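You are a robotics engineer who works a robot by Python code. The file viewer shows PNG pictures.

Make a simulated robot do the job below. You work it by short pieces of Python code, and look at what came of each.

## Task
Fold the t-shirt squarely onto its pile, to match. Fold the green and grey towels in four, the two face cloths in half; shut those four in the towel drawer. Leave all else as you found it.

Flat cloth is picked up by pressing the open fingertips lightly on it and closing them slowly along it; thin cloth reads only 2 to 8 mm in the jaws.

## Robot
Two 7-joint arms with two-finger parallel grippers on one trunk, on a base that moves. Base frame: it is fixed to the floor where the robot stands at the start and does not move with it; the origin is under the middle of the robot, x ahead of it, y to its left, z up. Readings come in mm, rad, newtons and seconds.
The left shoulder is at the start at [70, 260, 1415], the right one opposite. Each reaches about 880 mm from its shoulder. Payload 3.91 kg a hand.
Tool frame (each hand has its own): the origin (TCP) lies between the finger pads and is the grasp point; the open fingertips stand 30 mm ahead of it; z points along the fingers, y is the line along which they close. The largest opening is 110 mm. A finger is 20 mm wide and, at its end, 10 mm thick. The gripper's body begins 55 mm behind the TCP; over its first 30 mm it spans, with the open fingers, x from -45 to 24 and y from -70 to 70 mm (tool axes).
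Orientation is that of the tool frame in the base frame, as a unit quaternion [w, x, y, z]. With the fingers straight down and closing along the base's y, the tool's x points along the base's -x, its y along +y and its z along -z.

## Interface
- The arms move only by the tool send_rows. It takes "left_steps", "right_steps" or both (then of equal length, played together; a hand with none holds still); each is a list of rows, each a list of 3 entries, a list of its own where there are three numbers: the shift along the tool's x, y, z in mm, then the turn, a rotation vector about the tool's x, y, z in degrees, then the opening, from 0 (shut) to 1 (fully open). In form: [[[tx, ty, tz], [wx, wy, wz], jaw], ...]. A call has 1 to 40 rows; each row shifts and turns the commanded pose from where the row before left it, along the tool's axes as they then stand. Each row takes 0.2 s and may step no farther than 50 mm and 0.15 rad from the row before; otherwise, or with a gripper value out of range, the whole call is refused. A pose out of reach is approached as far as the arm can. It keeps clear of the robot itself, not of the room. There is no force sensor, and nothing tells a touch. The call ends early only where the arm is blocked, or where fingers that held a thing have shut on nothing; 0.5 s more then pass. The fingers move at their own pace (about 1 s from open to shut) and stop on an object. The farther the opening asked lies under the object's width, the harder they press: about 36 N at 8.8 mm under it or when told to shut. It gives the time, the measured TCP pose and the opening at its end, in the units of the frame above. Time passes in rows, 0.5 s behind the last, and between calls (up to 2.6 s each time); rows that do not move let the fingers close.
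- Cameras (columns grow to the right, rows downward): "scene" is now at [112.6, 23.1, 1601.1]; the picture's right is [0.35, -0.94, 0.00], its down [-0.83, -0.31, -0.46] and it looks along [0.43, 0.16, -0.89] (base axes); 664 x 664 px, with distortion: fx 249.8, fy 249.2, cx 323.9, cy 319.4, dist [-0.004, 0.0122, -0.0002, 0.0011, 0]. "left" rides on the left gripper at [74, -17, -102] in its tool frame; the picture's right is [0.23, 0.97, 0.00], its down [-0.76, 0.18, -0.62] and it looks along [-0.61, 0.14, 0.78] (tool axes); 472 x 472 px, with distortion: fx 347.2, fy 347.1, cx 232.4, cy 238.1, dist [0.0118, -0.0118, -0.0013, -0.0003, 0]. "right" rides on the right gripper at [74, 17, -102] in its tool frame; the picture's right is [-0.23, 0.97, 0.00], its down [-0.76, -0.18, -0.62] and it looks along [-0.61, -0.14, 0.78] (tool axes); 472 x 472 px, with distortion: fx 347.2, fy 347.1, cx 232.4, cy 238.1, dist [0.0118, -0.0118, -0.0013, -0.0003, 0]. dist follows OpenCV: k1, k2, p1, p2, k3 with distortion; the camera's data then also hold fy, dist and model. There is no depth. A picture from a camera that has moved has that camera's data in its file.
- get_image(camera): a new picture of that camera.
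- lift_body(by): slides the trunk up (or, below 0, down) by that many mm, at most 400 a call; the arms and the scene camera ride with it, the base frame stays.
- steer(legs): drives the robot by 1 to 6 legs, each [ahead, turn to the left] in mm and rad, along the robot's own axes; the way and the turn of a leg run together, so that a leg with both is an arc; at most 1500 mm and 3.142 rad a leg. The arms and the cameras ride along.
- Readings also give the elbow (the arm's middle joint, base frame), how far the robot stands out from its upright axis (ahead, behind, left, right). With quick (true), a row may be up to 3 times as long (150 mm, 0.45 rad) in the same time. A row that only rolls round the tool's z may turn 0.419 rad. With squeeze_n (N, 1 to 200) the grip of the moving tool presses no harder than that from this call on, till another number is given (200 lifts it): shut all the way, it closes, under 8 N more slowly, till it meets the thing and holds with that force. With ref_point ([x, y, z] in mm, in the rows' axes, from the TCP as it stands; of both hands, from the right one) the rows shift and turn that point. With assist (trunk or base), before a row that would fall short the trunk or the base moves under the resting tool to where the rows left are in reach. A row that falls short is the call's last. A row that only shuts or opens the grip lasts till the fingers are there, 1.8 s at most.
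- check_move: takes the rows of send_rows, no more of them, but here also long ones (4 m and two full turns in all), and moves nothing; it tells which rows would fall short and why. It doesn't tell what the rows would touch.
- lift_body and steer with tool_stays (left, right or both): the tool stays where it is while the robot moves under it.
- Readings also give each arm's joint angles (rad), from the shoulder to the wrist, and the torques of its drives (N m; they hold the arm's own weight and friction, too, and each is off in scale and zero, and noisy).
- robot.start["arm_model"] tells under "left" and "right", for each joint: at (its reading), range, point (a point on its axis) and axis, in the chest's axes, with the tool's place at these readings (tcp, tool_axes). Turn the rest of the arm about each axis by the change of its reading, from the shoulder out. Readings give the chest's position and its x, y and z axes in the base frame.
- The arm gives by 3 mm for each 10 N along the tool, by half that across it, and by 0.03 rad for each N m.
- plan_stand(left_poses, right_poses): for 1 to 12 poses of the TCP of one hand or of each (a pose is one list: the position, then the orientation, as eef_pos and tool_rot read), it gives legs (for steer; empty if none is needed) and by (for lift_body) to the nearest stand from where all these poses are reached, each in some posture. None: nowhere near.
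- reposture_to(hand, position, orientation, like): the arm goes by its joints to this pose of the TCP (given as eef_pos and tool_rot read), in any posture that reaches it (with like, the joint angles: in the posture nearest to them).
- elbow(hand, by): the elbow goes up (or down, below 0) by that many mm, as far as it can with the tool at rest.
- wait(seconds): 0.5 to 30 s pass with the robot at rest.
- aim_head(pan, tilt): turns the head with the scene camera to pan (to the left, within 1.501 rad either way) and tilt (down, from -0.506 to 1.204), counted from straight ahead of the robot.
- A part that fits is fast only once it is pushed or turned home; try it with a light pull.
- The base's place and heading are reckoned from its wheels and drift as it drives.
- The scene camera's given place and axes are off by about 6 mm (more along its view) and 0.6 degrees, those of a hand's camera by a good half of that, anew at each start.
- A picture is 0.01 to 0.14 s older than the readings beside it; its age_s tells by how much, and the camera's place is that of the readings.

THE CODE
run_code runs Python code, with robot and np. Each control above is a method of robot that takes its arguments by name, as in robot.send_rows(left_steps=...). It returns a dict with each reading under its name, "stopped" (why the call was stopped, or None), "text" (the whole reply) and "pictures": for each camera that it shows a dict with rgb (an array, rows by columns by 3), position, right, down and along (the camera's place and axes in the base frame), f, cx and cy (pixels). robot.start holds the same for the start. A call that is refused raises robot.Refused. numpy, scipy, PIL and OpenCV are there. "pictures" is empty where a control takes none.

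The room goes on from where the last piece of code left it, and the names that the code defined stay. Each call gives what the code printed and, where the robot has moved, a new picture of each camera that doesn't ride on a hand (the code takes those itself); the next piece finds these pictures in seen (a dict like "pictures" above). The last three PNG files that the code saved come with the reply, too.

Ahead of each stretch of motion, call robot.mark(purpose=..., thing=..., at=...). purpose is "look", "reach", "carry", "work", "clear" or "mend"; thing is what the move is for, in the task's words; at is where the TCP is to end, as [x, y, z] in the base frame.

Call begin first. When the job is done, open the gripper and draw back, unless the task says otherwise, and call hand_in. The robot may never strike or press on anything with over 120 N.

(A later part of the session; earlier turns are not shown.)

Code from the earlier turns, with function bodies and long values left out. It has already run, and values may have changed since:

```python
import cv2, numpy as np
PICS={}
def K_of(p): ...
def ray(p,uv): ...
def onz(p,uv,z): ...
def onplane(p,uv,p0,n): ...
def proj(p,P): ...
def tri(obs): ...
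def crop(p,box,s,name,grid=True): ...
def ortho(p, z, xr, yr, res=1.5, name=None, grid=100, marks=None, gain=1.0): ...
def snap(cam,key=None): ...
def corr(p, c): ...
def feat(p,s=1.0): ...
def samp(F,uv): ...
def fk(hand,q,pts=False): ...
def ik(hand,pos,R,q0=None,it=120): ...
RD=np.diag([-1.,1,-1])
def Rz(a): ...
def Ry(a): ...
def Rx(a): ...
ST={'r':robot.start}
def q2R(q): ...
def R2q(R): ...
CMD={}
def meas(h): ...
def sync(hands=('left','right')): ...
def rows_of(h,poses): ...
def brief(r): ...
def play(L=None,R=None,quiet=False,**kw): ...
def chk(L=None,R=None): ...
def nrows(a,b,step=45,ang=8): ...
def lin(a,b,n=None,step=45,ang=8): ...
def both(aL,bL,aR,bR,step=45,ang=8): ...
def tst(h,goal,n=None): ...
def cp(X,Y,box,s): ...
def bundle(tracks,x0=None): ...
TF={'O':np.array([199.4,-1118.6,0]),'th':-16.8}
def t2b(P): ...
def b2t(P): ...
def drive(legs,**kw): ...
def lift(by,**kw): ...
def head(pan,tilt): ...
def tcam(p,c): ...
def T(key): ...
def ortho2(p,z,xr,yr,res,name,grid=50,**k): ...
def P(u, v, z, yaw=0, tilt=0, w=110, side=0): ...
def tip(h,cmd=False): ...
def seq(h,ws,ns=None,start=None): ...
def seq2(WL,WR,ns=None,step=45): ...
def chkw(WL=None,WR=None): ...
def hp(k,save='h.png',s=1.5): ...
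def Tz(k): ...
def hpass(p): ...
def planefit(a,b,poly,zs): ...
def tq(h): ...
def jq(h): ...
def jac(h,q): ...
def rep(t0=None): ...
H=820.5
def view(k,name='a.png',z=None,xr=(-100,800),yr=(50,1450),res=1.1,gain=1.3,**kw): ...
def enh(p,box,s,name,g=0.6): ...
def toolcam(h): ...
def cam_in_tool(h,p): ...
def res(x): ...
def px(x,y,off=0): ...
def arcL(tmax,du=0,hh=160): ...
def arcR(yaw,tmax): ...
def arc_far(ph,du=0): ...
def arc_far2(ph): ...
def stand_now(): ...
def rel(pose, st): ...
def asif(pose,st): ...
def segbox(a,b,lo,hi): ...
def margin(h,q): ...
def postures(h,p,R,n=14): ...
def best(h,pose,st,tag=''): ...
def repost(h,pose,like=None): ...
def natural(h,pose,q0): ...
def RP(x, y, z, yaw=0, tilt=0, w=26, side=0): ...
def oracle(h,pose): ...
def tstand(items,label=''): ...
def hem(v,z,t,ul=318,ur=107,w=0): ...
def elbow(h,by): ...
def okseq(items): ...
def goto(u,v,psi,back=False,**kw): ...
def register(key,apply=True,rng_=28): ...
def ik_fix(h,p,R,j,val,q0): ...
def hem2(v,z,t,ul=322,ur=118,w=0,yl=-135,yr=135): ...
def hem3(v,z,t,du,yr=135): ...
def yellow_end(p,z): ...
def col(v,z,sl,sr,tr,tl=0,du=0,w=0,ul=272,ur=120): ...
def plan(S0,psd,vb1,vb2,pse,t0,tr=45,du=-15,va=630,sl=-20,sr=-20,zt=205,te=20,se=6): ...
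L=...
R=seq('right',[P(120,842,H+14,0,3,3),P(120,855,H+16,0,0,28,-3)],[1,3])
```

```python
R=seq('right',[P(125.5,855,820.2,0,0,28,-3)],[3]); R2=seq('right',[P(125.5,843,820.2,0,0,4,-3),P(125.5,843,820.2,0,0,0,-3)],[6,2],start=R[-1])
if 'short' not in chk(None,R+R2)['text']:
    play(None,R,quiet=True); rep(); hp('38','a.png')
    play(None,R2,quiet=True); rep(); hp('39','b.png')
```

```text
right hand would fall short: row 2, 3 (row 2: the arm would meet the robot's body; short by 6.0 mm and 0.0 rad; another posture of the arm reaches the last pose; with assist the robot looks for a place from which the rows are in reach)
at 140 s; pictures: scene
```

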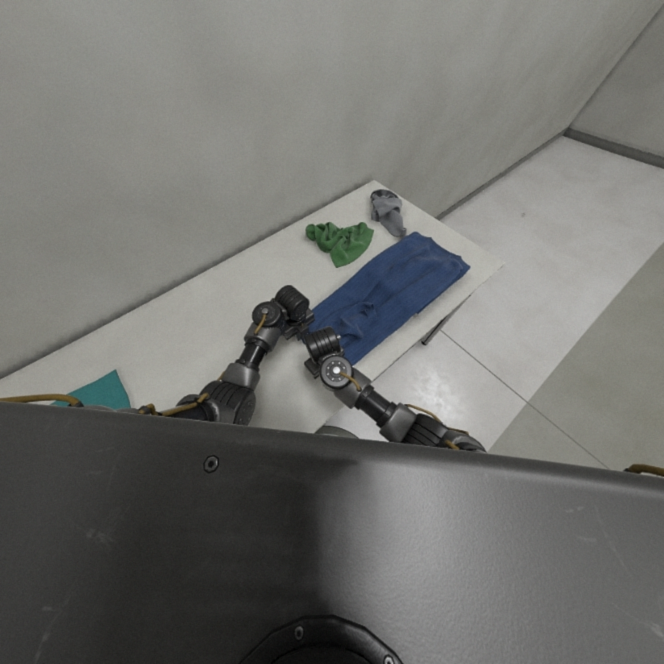

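```python
for tl in (1.5,2.2,3):
    R=seq('right',[P(125.5,855,820.3,0,tl,28,-3)],[3]); R2=seq('right',[P(125.5,843,820.3,0,tl,4,-3),P(125.5,843,820.3,0,tl,0,-3)],[6,2],start=R[-1])
    if 'short' not in chk(None,R+R2)['text']:
        play(None,R,quiet=True); rep(); hp('38','a.png')
        play(None,R2,quiet=True); rep(); hp('39','b.png'); break
```

```text
every row is in reach
left cmd [272.  848.  820.5] err [-0.3  0.   2.3] w 1.8 tq [14.21 -3.01 -0.6   5.19  0.14 -0.15  0.06]
right cmd [125.5 855.  820.3] err [0.2 0.4 2.2] w 28.1 tq [10.04 -7.15  0.02  5.98 -0.06  0.14  0.04]
left cmd [272.  848.  820.5] err [-0.2 -0.   2.3] w 1.8 tq [13.92 -3.11 -0.11  5.28  0.14 -0.14  0.  ]
right cmd [125.5 843.  820.3] err [0.1 0.8 2.2] w 0.0 tq [11.08 -5.54  0.82  6.12  0.02 -0.13  0.01]
at 144 s; pictures: scene, a.png, b.png
```

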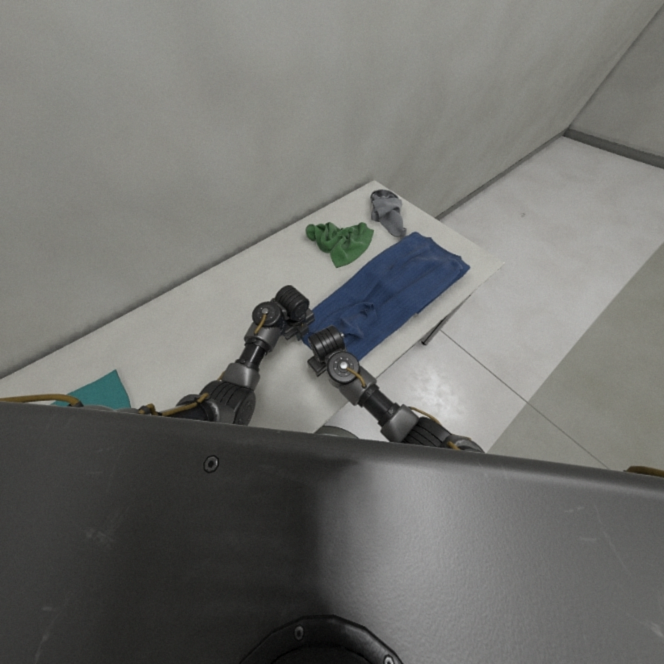

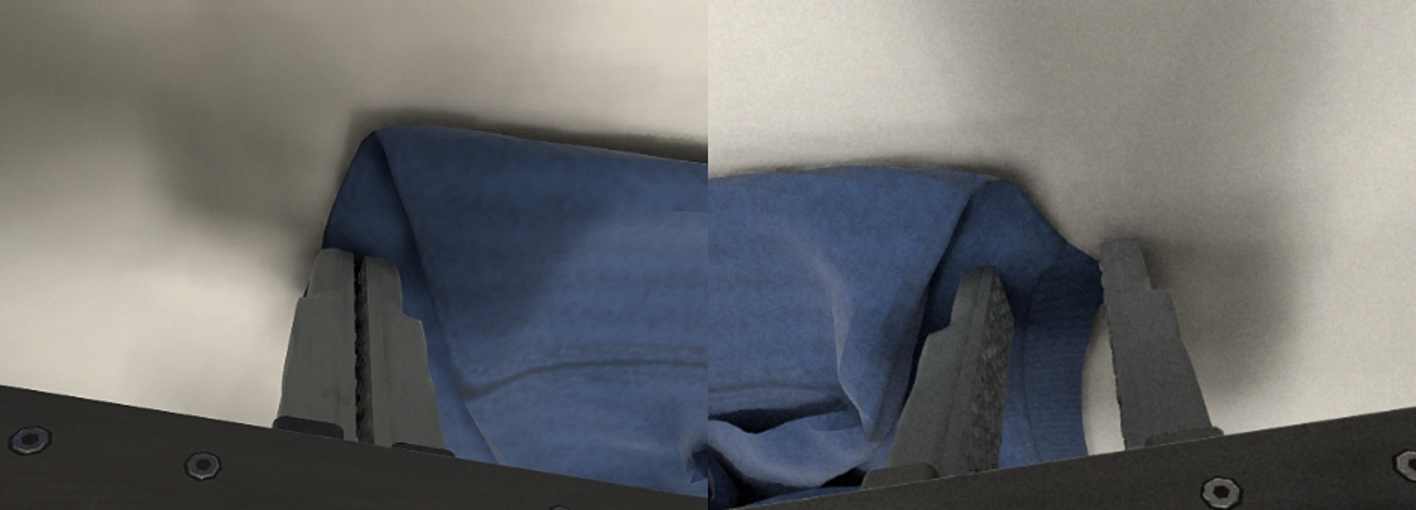

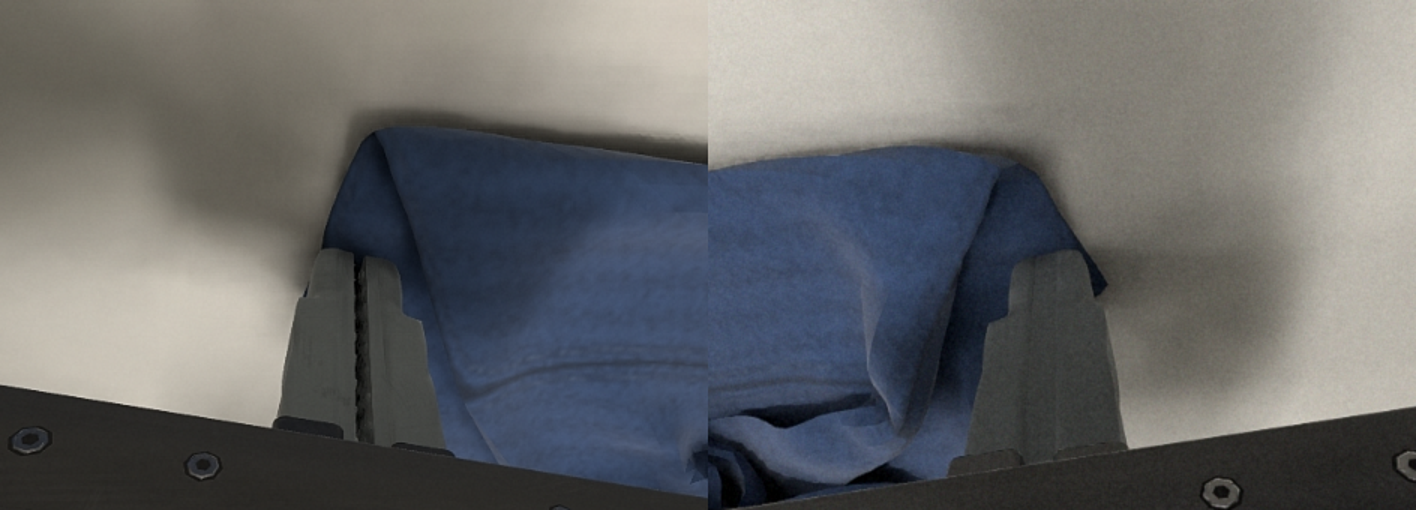

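```python
R=seq('right',[P(124,843,H+14,0,2,3,-2),P(122,853,H+20,0,2,34,0)],[1,3])
if 'short' not in chk(None,R)['text']:
    play(None,R,quiet=True); hp('40','a.png'); ortho(T('r40'),H+2,(60,180),(800,920),res=0.25,name='c.png',grid=20,gain=1.5); brief(ST['r'])
```

```text
every row is in reach
t=144.7 stopped=None
 left: pos [701.2, -385.0, 852.8] err [-0.2, -0.0, 2.3] w 1.8 elbow [641.0, -88.0, 1059.0] q [0.26, -0.075, -0.166, 1.346, -0.506, -1.623, -1.663]
 right: pos [556.9, -340.6, 870.6] err [-0.3, -0.9, 0.1] w 34.2 elbow [255.0, -248.0, 1051.0] q [0.157, -0.129, -0.822, 1.497, 0.255, -1.667, -0.216]
 base [349.7, -23.9, -1.067] chest z 1415.5 out [550.0, 280.0, 320.0, 320.0]
at 145 s; pictures: scene, a.png, c.png
```

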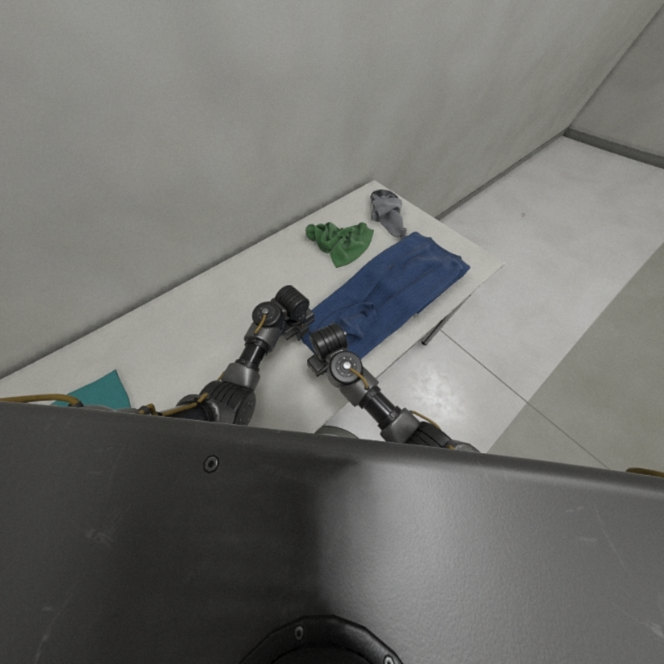

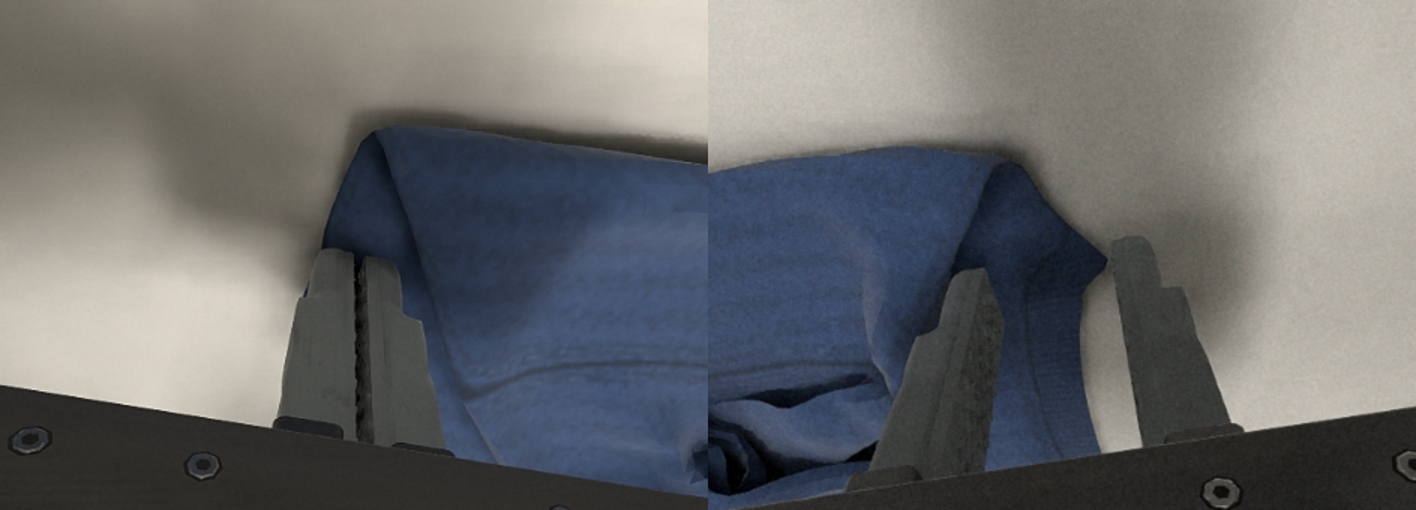

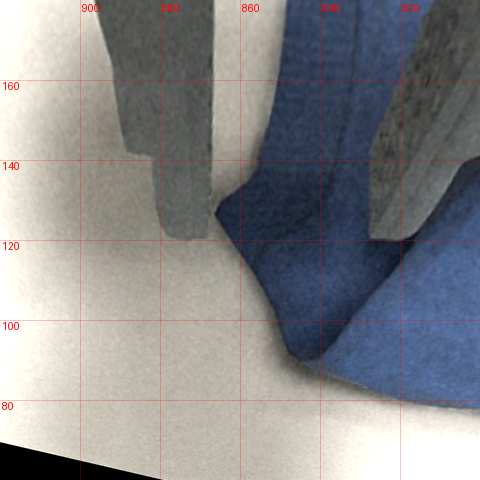

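```python
def Pc(u,v,z,yaw,lean=0,w=0,roll=0):
    # lean: about the closing axis (+ = fingers toward the camera's looking direction); roll: about tool x
    R=Rz(TF['th']+yaw)@Ry(-lean)@Rx(roll)@RD
    return (t2b([u,v,z])-30*R[:,2],R,w/110)
done=False
for yaw,ln in ((15,1),(15,2.5),(12,3),(12,4)):
    d=np.array([np.sin(np.radians(yaw)),-np.cos(np.radians(yaw))]); c0=np.array([127.5,866])+24.5*d; c1=c0+15.5*d
    R=seq('right',[Pc(*c0,H+10,yaw,ln,35),Pc(*c0,819.8+.17*ln,yaw,ln,35)],[2,2]); R2=seq('right',[Pc(*c1,819.8+.17*ln,yaw,ln,4),Pc(*c1,819.8+.17*ln,yaw,ln,0)],[7,2],start=R[-1])
    if 'short' not in chk(None,R+R2)['text']:
        print(yaw,ln,c0,c1)
        play(None,R,quiet=True); rep(); hp('41','a.png')
        play(None,R2,quiet=True); rep(); hp('42','b.png'); break
```

```text
right hand would fall short: row 1, 2, 3, 4 (row 1: the arm would meet the robot's body; short by 10.0 mm and 0.14 rad; another posture of the arm reaches the last pose; with assist the robot looks for a place from which the rows are in reach)
right hand would fall short: row 1, 2, 3, 4 (row 1: the arm would meet the robot's body; short by 9.0 mm and 0.122 rad; another posture of the arm reaches the last pose; with assist the robot looks for a place from which the rows are in reach)
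right hand would fall short: row 1, 2, 3, 4 (row 1: the arm would meet the robot's body; short by 9.0 mm and 0.105 rad; another posture of the arm reaches the last pose; with assist the robot looks for a place from which the rows are in reach)
right hand would fall short: row 1, 2, 3, 4 (row 1: the arm would meet the robot's body; short by 9.0 mm and 0.105 rad; another posture of the arm reaches the last pose; with assist the robot looks for a place from which the rows are in reach)
at 145 s; pictures: scene
```

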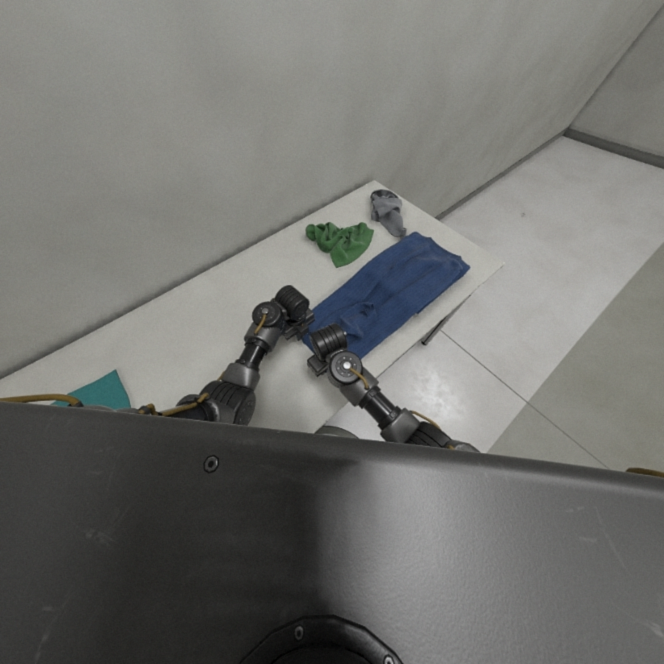

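```python
for tl in (-10,-16):
  Lp=P(272,848,H+7,180,tl,0); done=False
  for yaw,ln in ((15,0),(15,1.5),(12,3)):
    d=np.array([np.sin(np.radians(yaw)),-np.cos(np.radians(yaw))]); c0=np.array([127.5,866])+24.5*d; c1=c0+15.5*d
    W=[Pc(122,853,H+20,0,2,35),Pc(*c0,H+10,yaw,ln,35),Pc(*c0,819.8+.17*ln,yaw,ln,35)]
    L,R=seq2([Lp]*3,W,[2,2,2]); R2=seq('right',[Pc(*c1,819.8+.17*ln,yaw,ln,4),Pc(*c1,819.8+.17*ln,yaw,ln,0)],[7,2],start=R[-1])
    if 'short' not in chk(L+[Lp]*len(R2),R+R2)['text']:
        print(tl,yaw,ln,c0,c1); done=True
        play(L,R,quiet=True); rep(); hp('41','a.png')
        play(None,R2,quiet=True); rep(); hp('42','b.png'); break
  if done: break
```

```text
right hand would fall short: row 3, 4, 5, 6 (row 3: the arm would meet the robot's body; short by 10.0 mm and 0.14 rad; another posture of the arm reaches the last pose; with assist the robot looks for a place from which the rows are in reach)
right hand would fall short: row 3, 4, 5, 6 (row 3: the arm would meet the robot's body; short by 10.0 mm and 0.14 rad; another posture of the arm reaches the last pose; with assist the robot looks for a place from which the rows are in reach)
right hand would fall short: row 3, 4, 5, 6 (row 3: the arm would meet the robot's body; short by 9.0 mm and 0.105 rad; another posture of the arm reaches the last pose; with assist the robot looks for a place from which the rows are in reach)
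right hand would fall short: row 3, 4, 5, 6 (row 3: the arm would meet the robot's body; short by 10.0 mm and 0.14 rad; another posture of the arm reaches the last pose; with assist the robot looks for a place from which the rows are in reach)
right hand would fall short: row 3, 4, 5, 6 (row 3: the arm would meet the robot's body; short by 10.0 mm and 0.14 rad; another posture of the arm reaches the last pose; with assist the robot looks for a place from which the rows are in reach)
right hand would fall short: row 3, 4, 5, 6 (row 3: the arm would meet the robot's body; short by 9.0 mm and 0.105 rad; another posture of the arm reaches the last pose; with assist the robot looks for a place from which the rows are in reach)
at 145 s; pictures: scene
```

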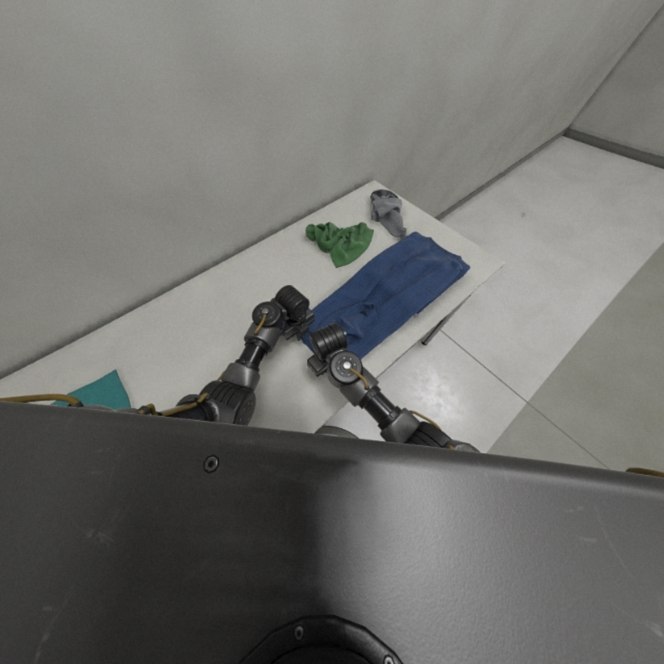

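```python
play([P(272,848,H+7,180,-3,0)],None,quiet=True)
drive([[0,float(np.radians(5))]],tool_stays='both')
hp('43','a.png'); ortho(T('r43'),H+2,(60,180),(800,920),res=0.25,name='c.png',grid=20,gain=1.5); ortho(T('l43'),H+2,(220,340),(800,920),res=0.25,name='b.png',grid=20,gain=1.5); rep()
```

```text
t=147.1 stopped=None
 left: pos [702.9, -384.5, 857.6] err [0.0, 0.0, 0.0] w 1.8 elbow [639.0, -95.0, 1072.0] q [0.332, -0.138, -0.176, 1.232, -0.525, -1.628, -1.696]
 right: pos [557.4, -340.5, 870.5] err [0.0, 0.0, 0.0] w 34.2 elbow [252.0, -259.0, 1046.0] q [0.127, -0.077, -0.78, 1.573, 0.278, -1.684, -0.199]
 base [346.2, -28.7, -0.977] chest z 1415.5 out [570.0, 280.0, 320.0, 320.0]
 base in table frame [-166. 1096.] -40.4
left cmd [271.7 849.  827.6] err [0. 0. 0.] w 1.8 tq [16.82 -5.55 -0.34  6.96 -0.03 -0.17 -0.04]
right cmd [122.5 852.2 840.5] err [0. 0. 0.] w 34.2 tq [11.46 -6.09  0.65  8.02 -0.13 -0.1  -0.08]
at 147 s; pictures: scene, a.png, c.png, b.png
```

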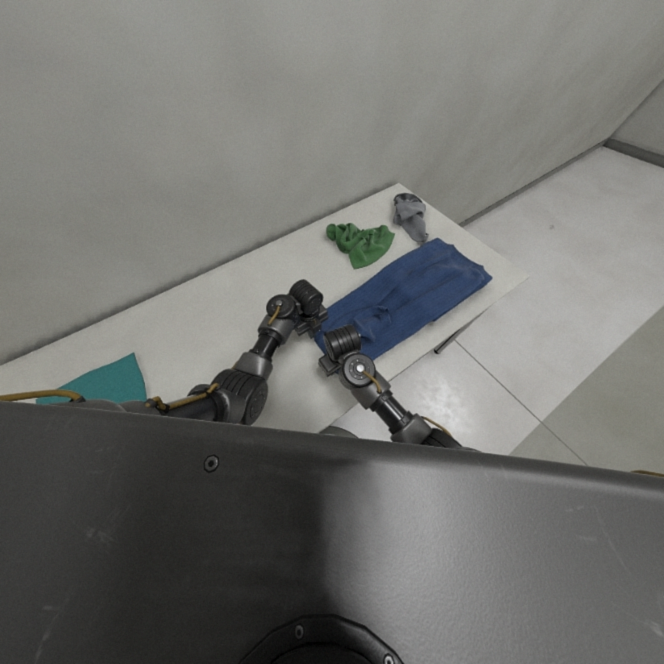

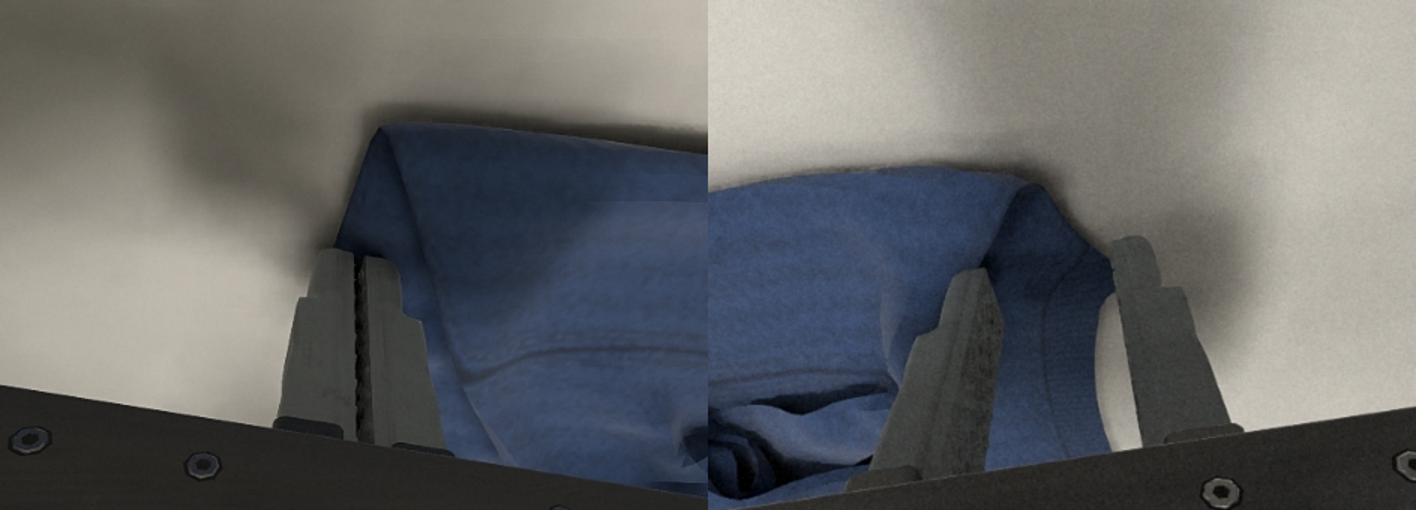

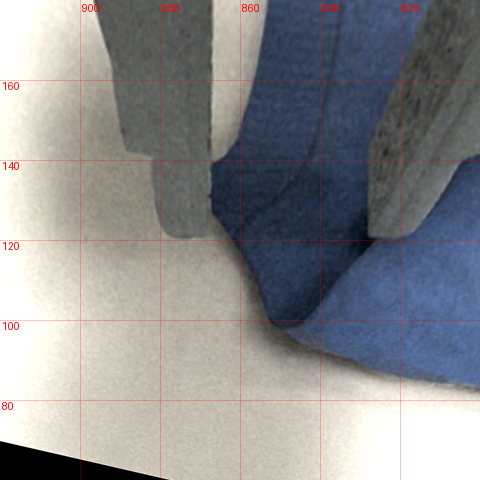

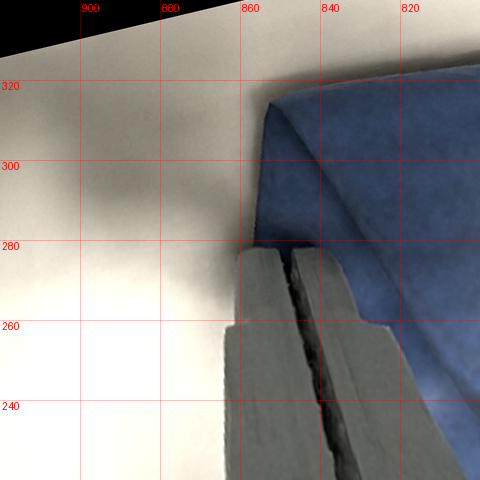

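```python
for yaw,ln in ((15,0),(15,1.5),(10,2)):
    d=np.array([np.sin(np.radians(yaw)),-np.cos(np.radians(yaw))]); c0=np.array([135.,872])+24.5*d; c1=c0+15.5*d
    R=seq('right',[Pc(*c0,H+10,yaw,ln,35),Pc(*c0,819.8+.17*ln,yaw,ln,35)],[2,2]); R2=seq('right',[Pc(*c1,819.8+.17*ln,yaw,ln,4),Pc(*c1,819.8+.17*ln,yaw,ln,0)],[7,2],start=R[-1])
    if 'short' not in chk(None,R+R2)['text']:
        print(yaw,ln,c0,c1)
        play(None,R,quiet=True); rep(); hp('44','a.png')
        play(None,R2,quiet=True); rep(); hp('45','b.png'); break
```

```text
every row is in reach
15 0 [141.341 848.335] [145.353 833.363]
left cmd [271.7 849.  827.6] err [-0.3  0.1  0.1] w 1.8 tq [17.47 -4.95 -0.41  6.37  0.06 -0.21  0.01]
right cmd [141.3 848.3 819.8] err [ 0.4 -0.   2.9] w 34.2 tq [10.73 -5.81 -0.1   5.3  -0.06  0.33 -0.03]
left cmd [271.7 849.  827.6] err [-0.2  0.4  0.2] w 1.8 tq [17.16 -5.42 -0.6   6.49  0.04 -0.16  0.02]
right cmd [145.4 833.4 819.8] err [0.9 0.2 3.1] w 2.5 tq [11.24 -4.6   0.31  5.42  0.01 -0.05 -0.01]
at 151 s; pictures: scene, a.png, b.png
```

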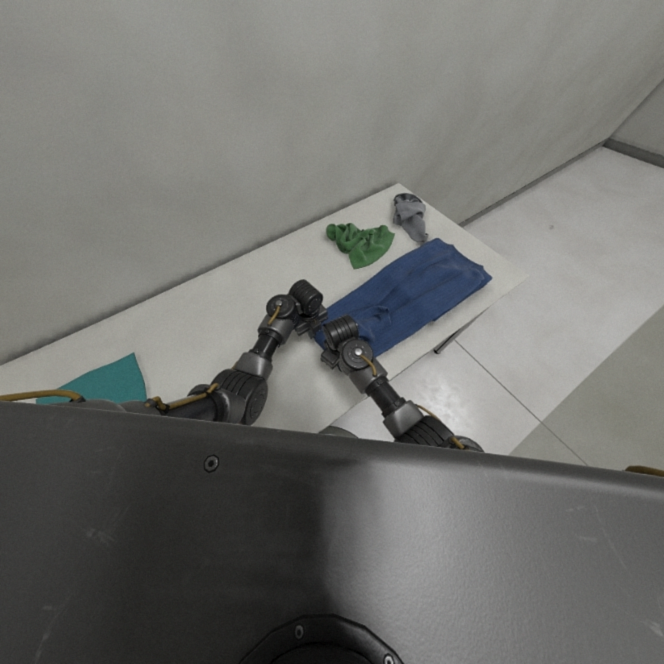

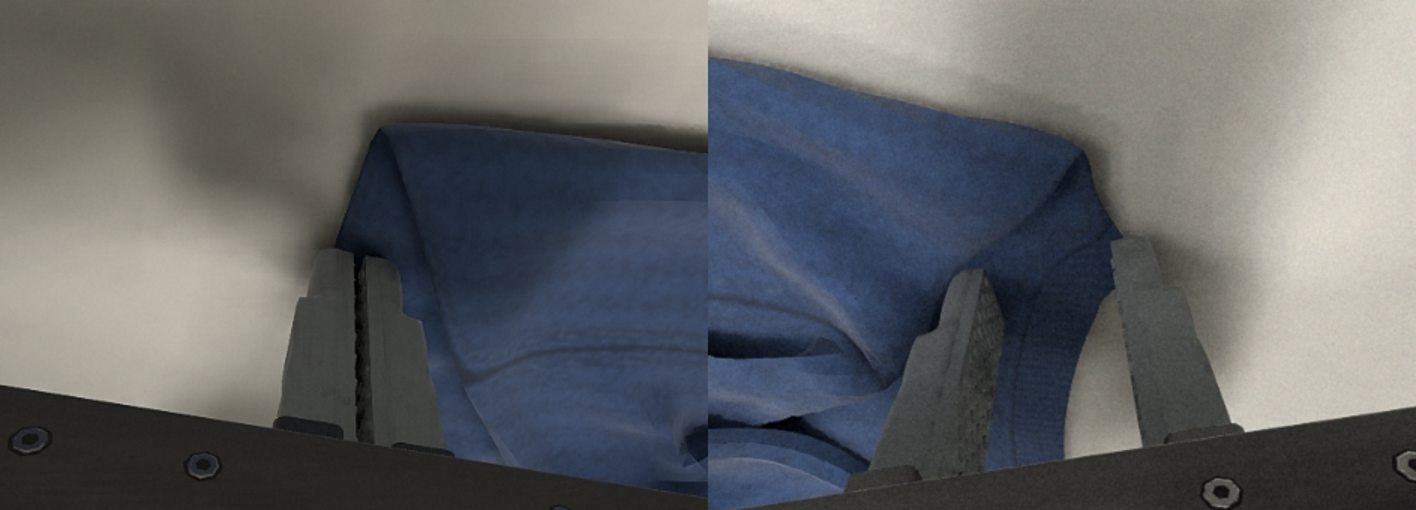

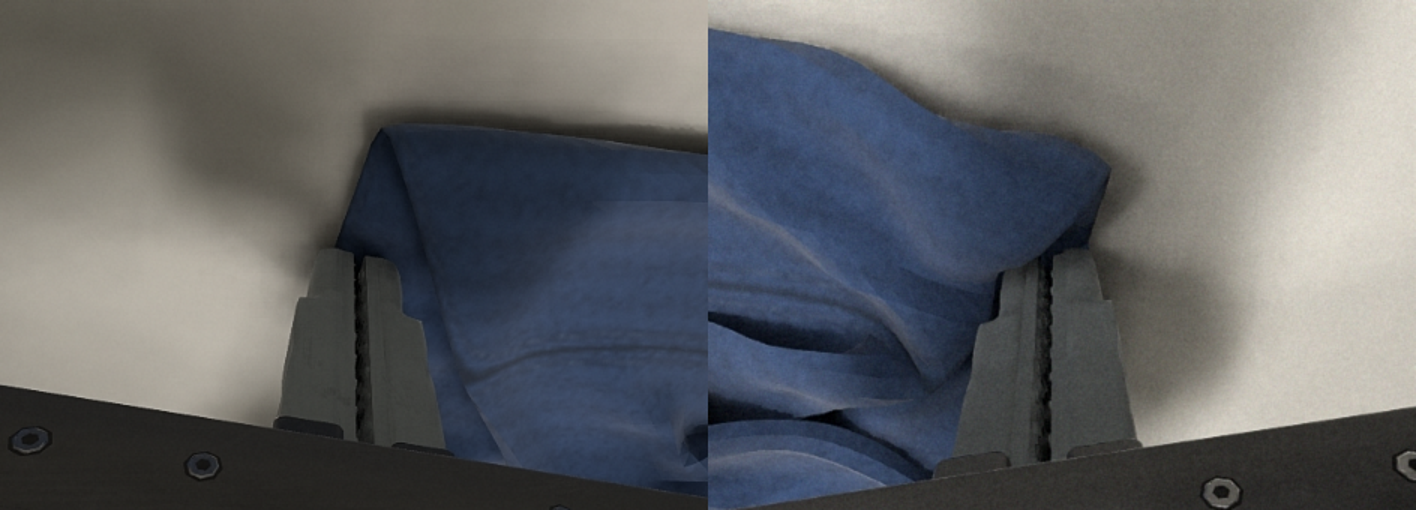

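```python
def col(v,z,sl,sr,tr,tl=0,du=0,w=0,yr=8):
    return P(272+du,v+3,H+z,180,tl,w,sl),P(129+du,v-5,H+z,yr,tr,w,sr)
A=[col(838,30,-3,-3,10,-2,0),col(790,105,-12,-12,28,3,-4)]
L,R=seq2([a[0] for a in A],[a[1] for a in A],[2,4])
if 'short' not in chk(L,R)['text']:
    robot.mark(purpose='work',thing='t-shirt',at=P(283,165,H+55)[0].tolist())
    play(L,R); hp('46','a.png'); view('46','b.png',z=H+3,yr=(50,1100),xr=(-50,500),res=0.8)
```

```text
every row is in reach
t=155.0 stopped=None
 left: pos [681.8, -431.2, 955.4] err [-1.2, -0.7, 0.6] w 1.8 elbow [827.0, -188.0, 1238.0] q [1.073, 0.204, -1.449, 1.401, -1.274, -0.578, 0.164]
 right: pos [531.0, -397.0, 951.0] err [-0.2, -0.4, -0.4] w 2.5 elbow [157.0, -373.0, 1064.0] q [0.271, 0.321, -1.141, 1.995, 0.356, -1.47, 0.044]
 base [346.2, -28.7, -0.977] chest z 1415.0 out [580.0, 280.0, 380.0, 420.0]
at 155 s; pictures: scene, a.png, b.png
```

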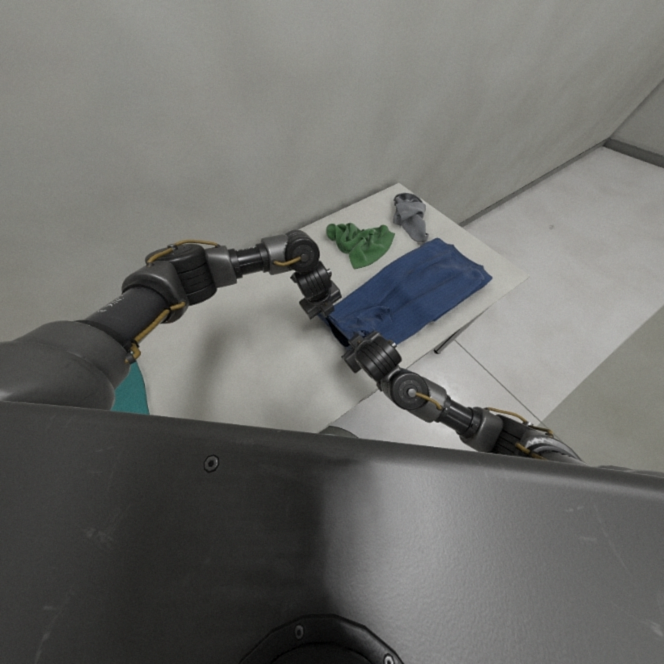

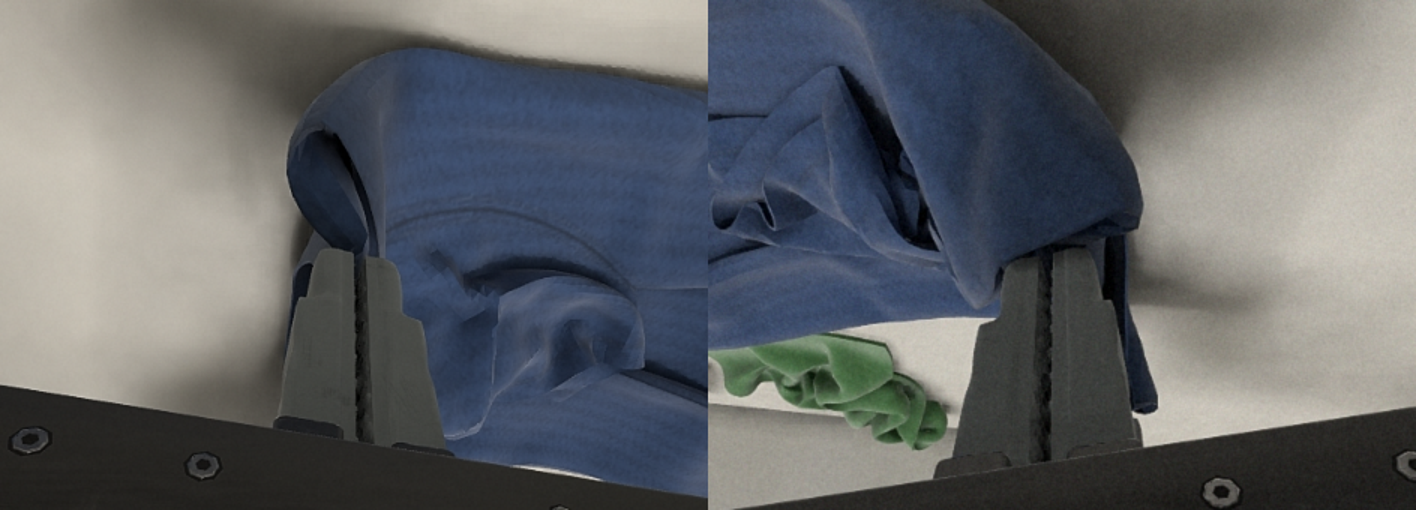

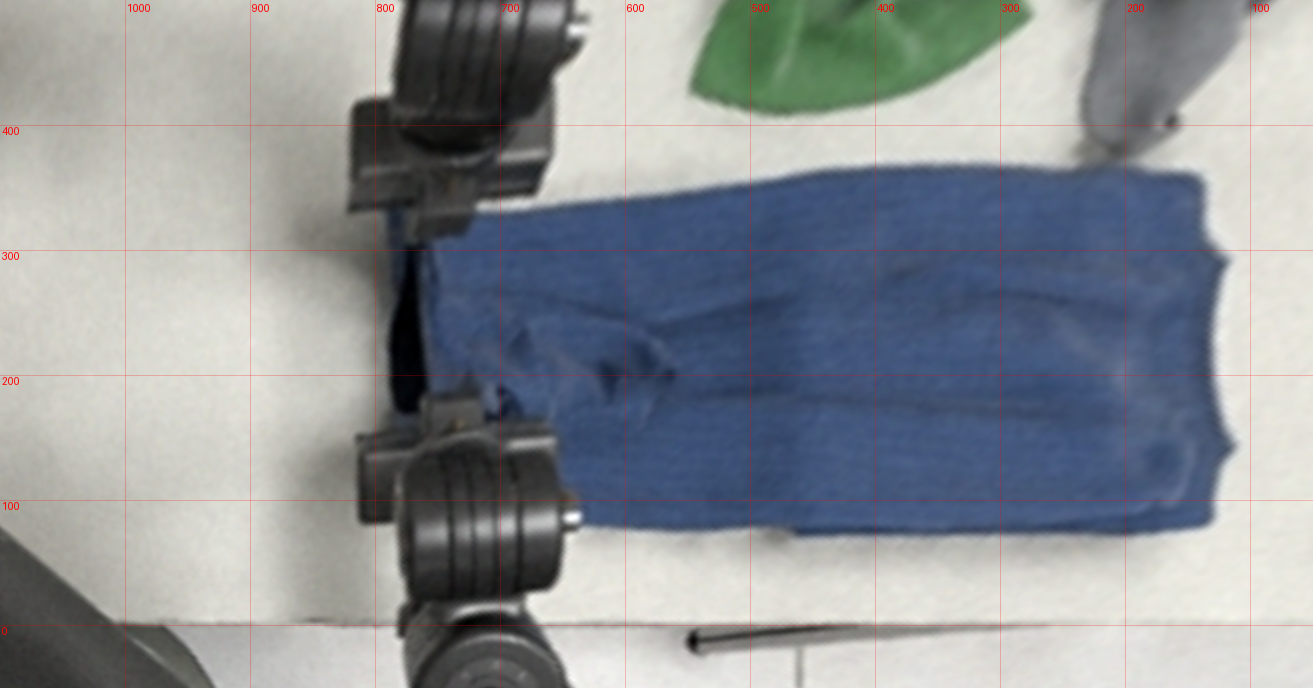

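```python
def plan2(S0,psd,vb1,vb2,pse,tr=45,du=-15,va=650,sl=-20,sr=-20,zt=210,te=20,se=5,sle=10):
    d=np.array([np.cos(np.radians(psd)),np.sin(np.radians(psd))])
    Sa=(S0[0],S0[1],psd,S0[3]); D1=(vb1-S0[1])/d[1]; D2=(vb2-S0[1])/d[1]
    Sb=(S0[0]+D1*d[0],vb1,psd,S0[3]); Sc=(S0[0]+D2*d[0],vb2,psd,S0[3]); Sd=(Sc[0],Sc[1],pse,S0[3])
    vm=va+vb1-S0[1]; dm=du+D1*d[0]
    mid=lambda A,B:tuple((np.array(A)+np.array(B))/2)
    A=col(va,zt,sl,sr,tr,10,du); B=col(vm,zt,sl,sr,tr,10,dm)
    it=[(*col((790+va)/2,175,sl*.8,sr*.8,tr*.85,8,du*.7),S0),(*A,S0),(*A,mid(S0,Sa)),(*A,Sa),(*B,Sb),(*B,Sc),(*B,mid(Sc,Sd)),(*B,Sd),(*col(260,165,sl*.6,sr*.7,38,5,12),Sd),(*col(205,110,0,-4,30,0,10),Sd),(*col(172,62,sle,se,te,0,10),Sd)]
    return it,Sd
S0=stand_now(); print(S0)
for psd,va,vb1,vb2,pse,du in ((-85,640,800,640,-56,-15),(-85,620,820,620,-56,-15),(-85,620,800,600,-52,-20),(-85,640,790,600,-48,-20)):
    it,Sd=plan2(S0,psd,vb1,vb2,pse,va=va,du=du); print(psd,va,vb1,vb2,pse,du,np.round(Sd),okseq(it))
```

```text
(np.float64(-165.61433064054614), np.float64(1096.103106157986), np.float64(-40.43888965178671), 1415.0)
-85 640 800 640 -56 -15 [-126.  640.  -56. 1415.] l:6, 7, 11 (1 is at the shoulder) | r:10  meet the robot's body
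-85 620 820 620 -56 -15 [-124.  620.  -56. 1415.] l:6, 7, 11 (1 is at the shoulder) | r:10  meet the robot's body
-85 620 800 600 -52 -20 [-122.  600.  -52. 1415.] l:6, 7, 11 (1 is at the shoulder)
-85 640 790 600 -48 -20 [-122.  600.  -48. 1415.] l:6, 7, 11 (1 is at the shoulder)
at 155 s; pictures: scene
```

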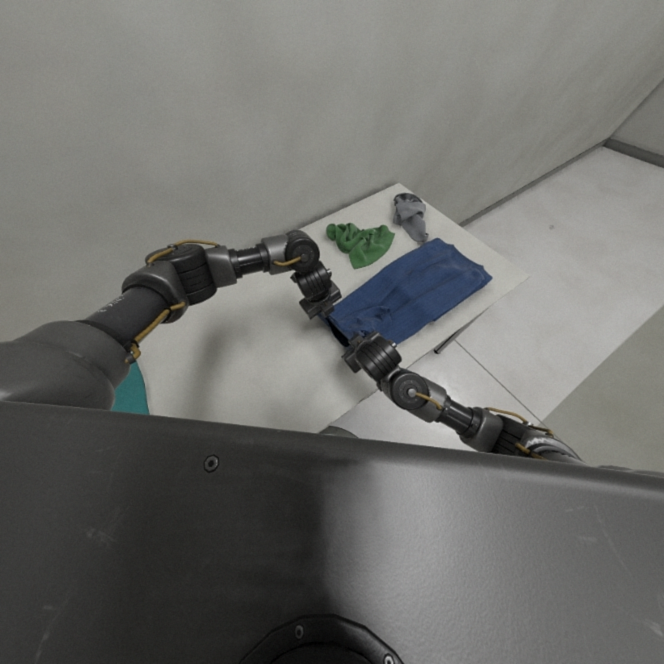

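```python
def plan2(S0,psd,vb1,vb2,pse,tr=45,du=-15,va=650,sl=-20,sr=-20,zt=205,te=20,se=5,sle=10,tl=10):
    d=np.array([np.cos(np.radians(psd)),np.sin(np.radians(psd))])
    Sa=(S0[0],S0[1],psd,S0[3]); D1=(vb1-S0[1])/d[1]; D2=(vb2-S0[1])/d[1]
    Sb=(S0[0]+D1*d[0],vb1,psd,S0[3]); Sc=(S0[0]+D2*d[0],vb2,psd,S0[3]); Sd=(Sc[0],Sc[1],pse,S0[3])
    vm=va+vb1-S0[1]; dm=du+D1*d[0]
    mid=lambda A,B:tuple((np.array(A)+np.array(B))/2)
    A=col(va,zt,sl,sr,tr,tl,du); B=col(vm,zt,sl,sr,tr,tl,dm)
    it=[(*col((790+va)/2,175,sl*.8,sr*.8,tr*.85,tl*.8,du*.7),S0),(*A,S0),(*A,mid(S0,Sa)),(*A,Sa),(*B,Sb),(*B,Sc),(*B,mid(Sc,Sd)),(*B,Sd),(*col(225,160,sl*.6,sr*.7,38,tl/2,12),Sd),(*col(195,110,0,-4,30,0,10),Sd),(*col(172,62,sle,se,te,0,10),Sd)]
    return it,Sd
for psd,va,vb1,vb2,pse,du,sl,sle in ((-85,620,736,610,-52,-20,-15,5),(-85,620,736,610,-52,-20,-10,0),(-85,610,746,600,-52,-20,-10,10),(-85,610,736,590,-50,-20,-8,15)):
    it,Sd=plan2(S0,psd,vb1,vb2,pse,va=va,du=du,sl=sl,sle=sle); print(psd,va,vb1,vb2,pse,du,sl,sle,np.round(Sd),okseq(it))
tstand(it)
```

```text
-85 620 736 610 -52 -20 -15 5 [-123.  610.  -52. 1415.] r:10  meet the robot's body
-85 620 736 610 -52 -20 -10 0 [-123.  610.  -52. 1415.] r:10  meet the robot's body
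-85 610 746 600 -52 -20 -10 10 [-122.  600.  -52. 1415.] l:11 (1 is at the shoulder) | r:10  meet the robot's body
-85 610 736 590 -50 -20 -8 15 [-121.  590.  -50. 1415.] l:3, 4, 5, 6, 7, 8, 11  meet the robot's body | r:10  meet the robot's body
 L [[572, -25], [625, -97], [615, 147], [513, 369], [513, 369], [366, 369], [461, 242], [512, 92], [534, 77], [560, 57], [583, 37]]
  R [[455, -129], [506, -201], [544, 6], [501, 212], [501, 212], [355, 212], [402, 95], [412, -30], [435, -46], [463, -68], [487, -82]]
left hand would fall short: row 3, 4, 5, 6, 7, 8, 11 (row 3: the arm would meet the robot's body; short by 91.0 mm and 0.14 rad; another posture of the arm reaches the last pose; with assist the robot looks for a place from which the rows are in reach)
right hand would fall short: row 10 (row 10: the arm would meet the robot's body; short by 34.0 mm and 0.122 rad; another posture of the arm reaches the last pose; with assist the robot looks for a place from which the rows are in reach)
at 155 s; pictures: scene
```

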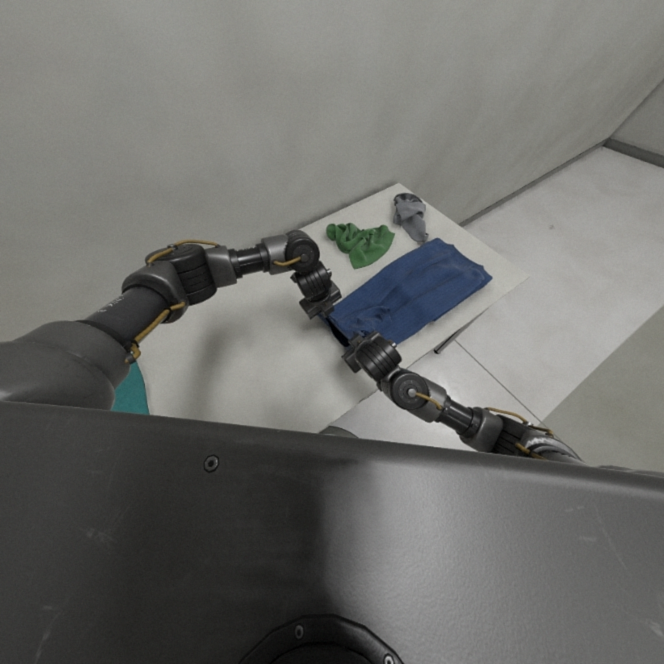

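```python
A=[col(745,150,-12,-15,35,6,-10),col(690,188,-14,-18,41,9,-16),col(620,205,-15,-20,45,10,-20)]
L,R=seq2([a[0] for a in A],[a[1] for a in A],[2,2,2])
if 'short' not in chk(L,R)['text']:
    play(L,R)
    keep={h:list(CMD[h]) for h in CMD}
    drive([[0,float(np.radians(-85-stand_now()[2]))]],tool_stays='both')
    print({h:(CMD[h][0]-keep[h][0]).round(1) for h in CMD})
    head(0.45,1.05)
    PICS['s47']=snap('scene'); register('s47'); print(stand_now(),tip('left'),tip('right'))
    hp('47','a.png'); view('47','b.png',z=H+3,yr=(0,1100),xr=(-50,780),res=0.9)
```

```text
every row is in reach
t=157.3 stopped=None
 left: pos [618.1, -586.7, 1054.7] err [-0.9, 0.9, 0.7] w 1.8 elbow [693.0, -301.0, 1348.0] q [1.388, -0.26, -1.656, 0.796, -1.182, -0.311, 0.113]
 right: pos [465.8, -550.3, 1045.2] err [0.4, 0.3, -0.2] w 2.2 elbow [199.0, -253.0, 1038.0] q [0.01, -0.038, 0.126, 2.152, -0.846, -1.251, 0.08]
 base [346.2, -28.7, -0.977] chest z 1415.9 out [650.0, 280.0, 330.0, 330.0]
t=162.0 stopped=None
 left: pos [621.7, -585.5, 1053.9] err [0.0, 0.0, 0.0] w 1.8 elbow [790.0, -375.0, 1331.0] q [1.332, 0.386, -1.527, 1.497, -1.384, -0.51, 0.585]
 right: pos [468.9, -550.0, 1044.7] err [0.0, 0.0, 0.0] w 2.2 elbow [174.0, -246.0, 1058.0] q [0.236, -0.099, -0.419, 1.805, -0.478, -1.19, -0.161]
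 base [346.5, -26.7, -1.393] chest z 1415.9 out [640.0, 280.0, 440.0, 320.0]
 base in table frame [-166. 1098.] -64.3
{'left': array([ 2.7,  2.1, -0.1]), 'right': array([ 3.5,  0.6, -0.7])}
register [-2.11 -2.66 -0.19] {'far': (21, -0.1), 'right': (12, 0.2), 'left': (0, 0.0)}
(np.float64(-167.2444412192771), np.float64(1097.2272118977012), np.float64(-64.46056860823852), 1415.9) [ 250.839  623.16  1025.355] [ 110.036  614.762 1024.218]
at 163 s; pictures: scene, a.png, b.png
```

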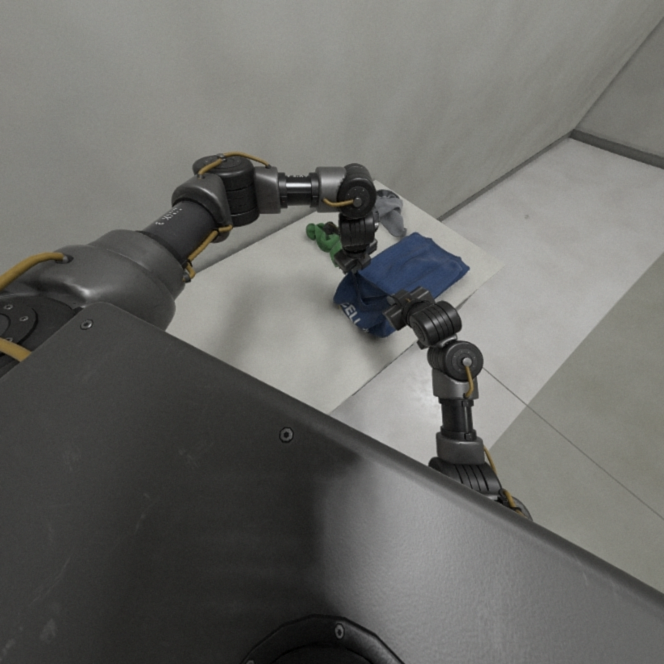

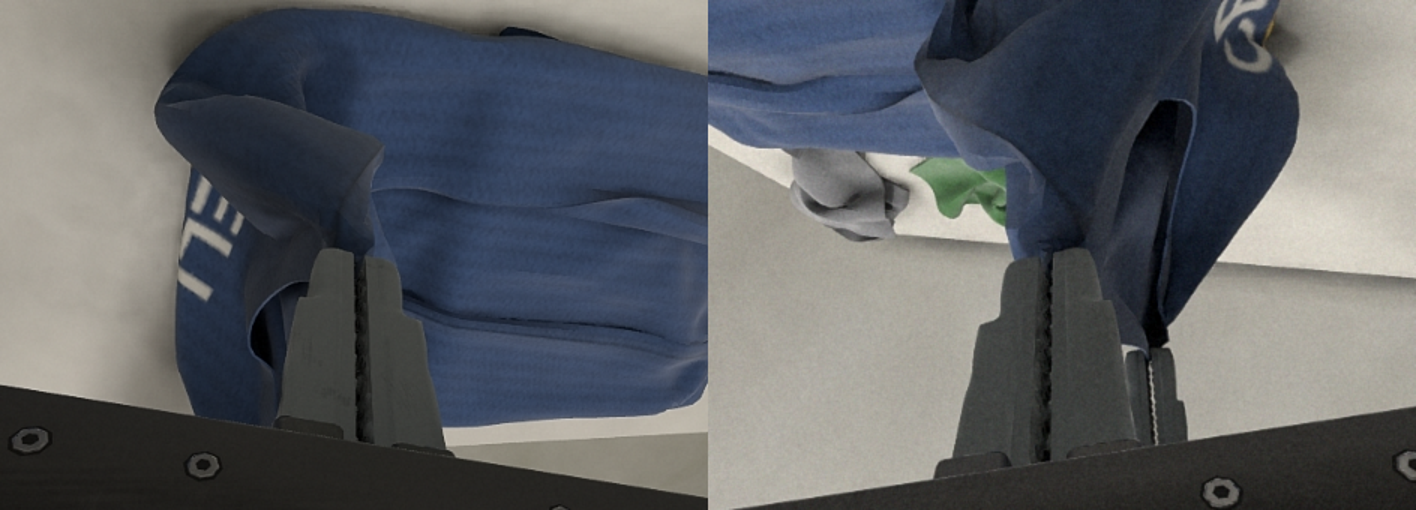

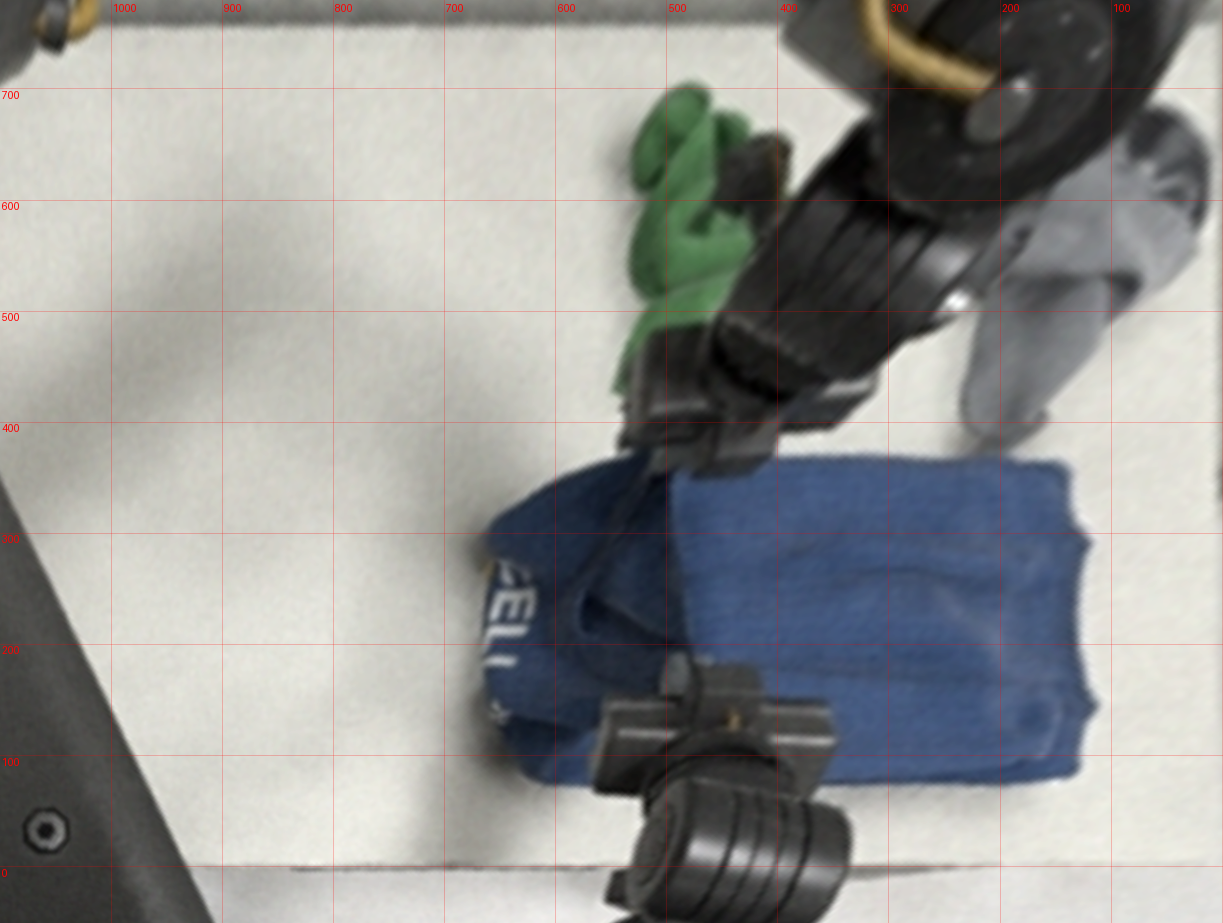

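```python
S0=stand_now()
cur=lambda S:(CMD['left'],CMD['right'],S)
for ps in (-70,-75,-80,-85):
    print(ps,okseq([cur((S0[0],S0[1],p,S0[3])) for p in np.linspace(S0[2],ps,5)[1:]]))
for sl,tl in ((-25,10),(-15,20),(-25,25),(-5,10),(-15,0)):
    A=col(620,205,sl,-20,45,tl,-20)
    print(sl,tl,okseq([(*A,S0)]+[(*A,(S0[0],S0[1],p,S0[3])) for p in np.linspace(S0[2],-85,5)[1:]]))
```

```text
-70 OK
-75 OK
-80 OK
-85 OK
-25 10 OK
-15 20 OK
-25 25 OK
-5 10 OK
-15 0 OK
at 163 s; pictures: scene
```

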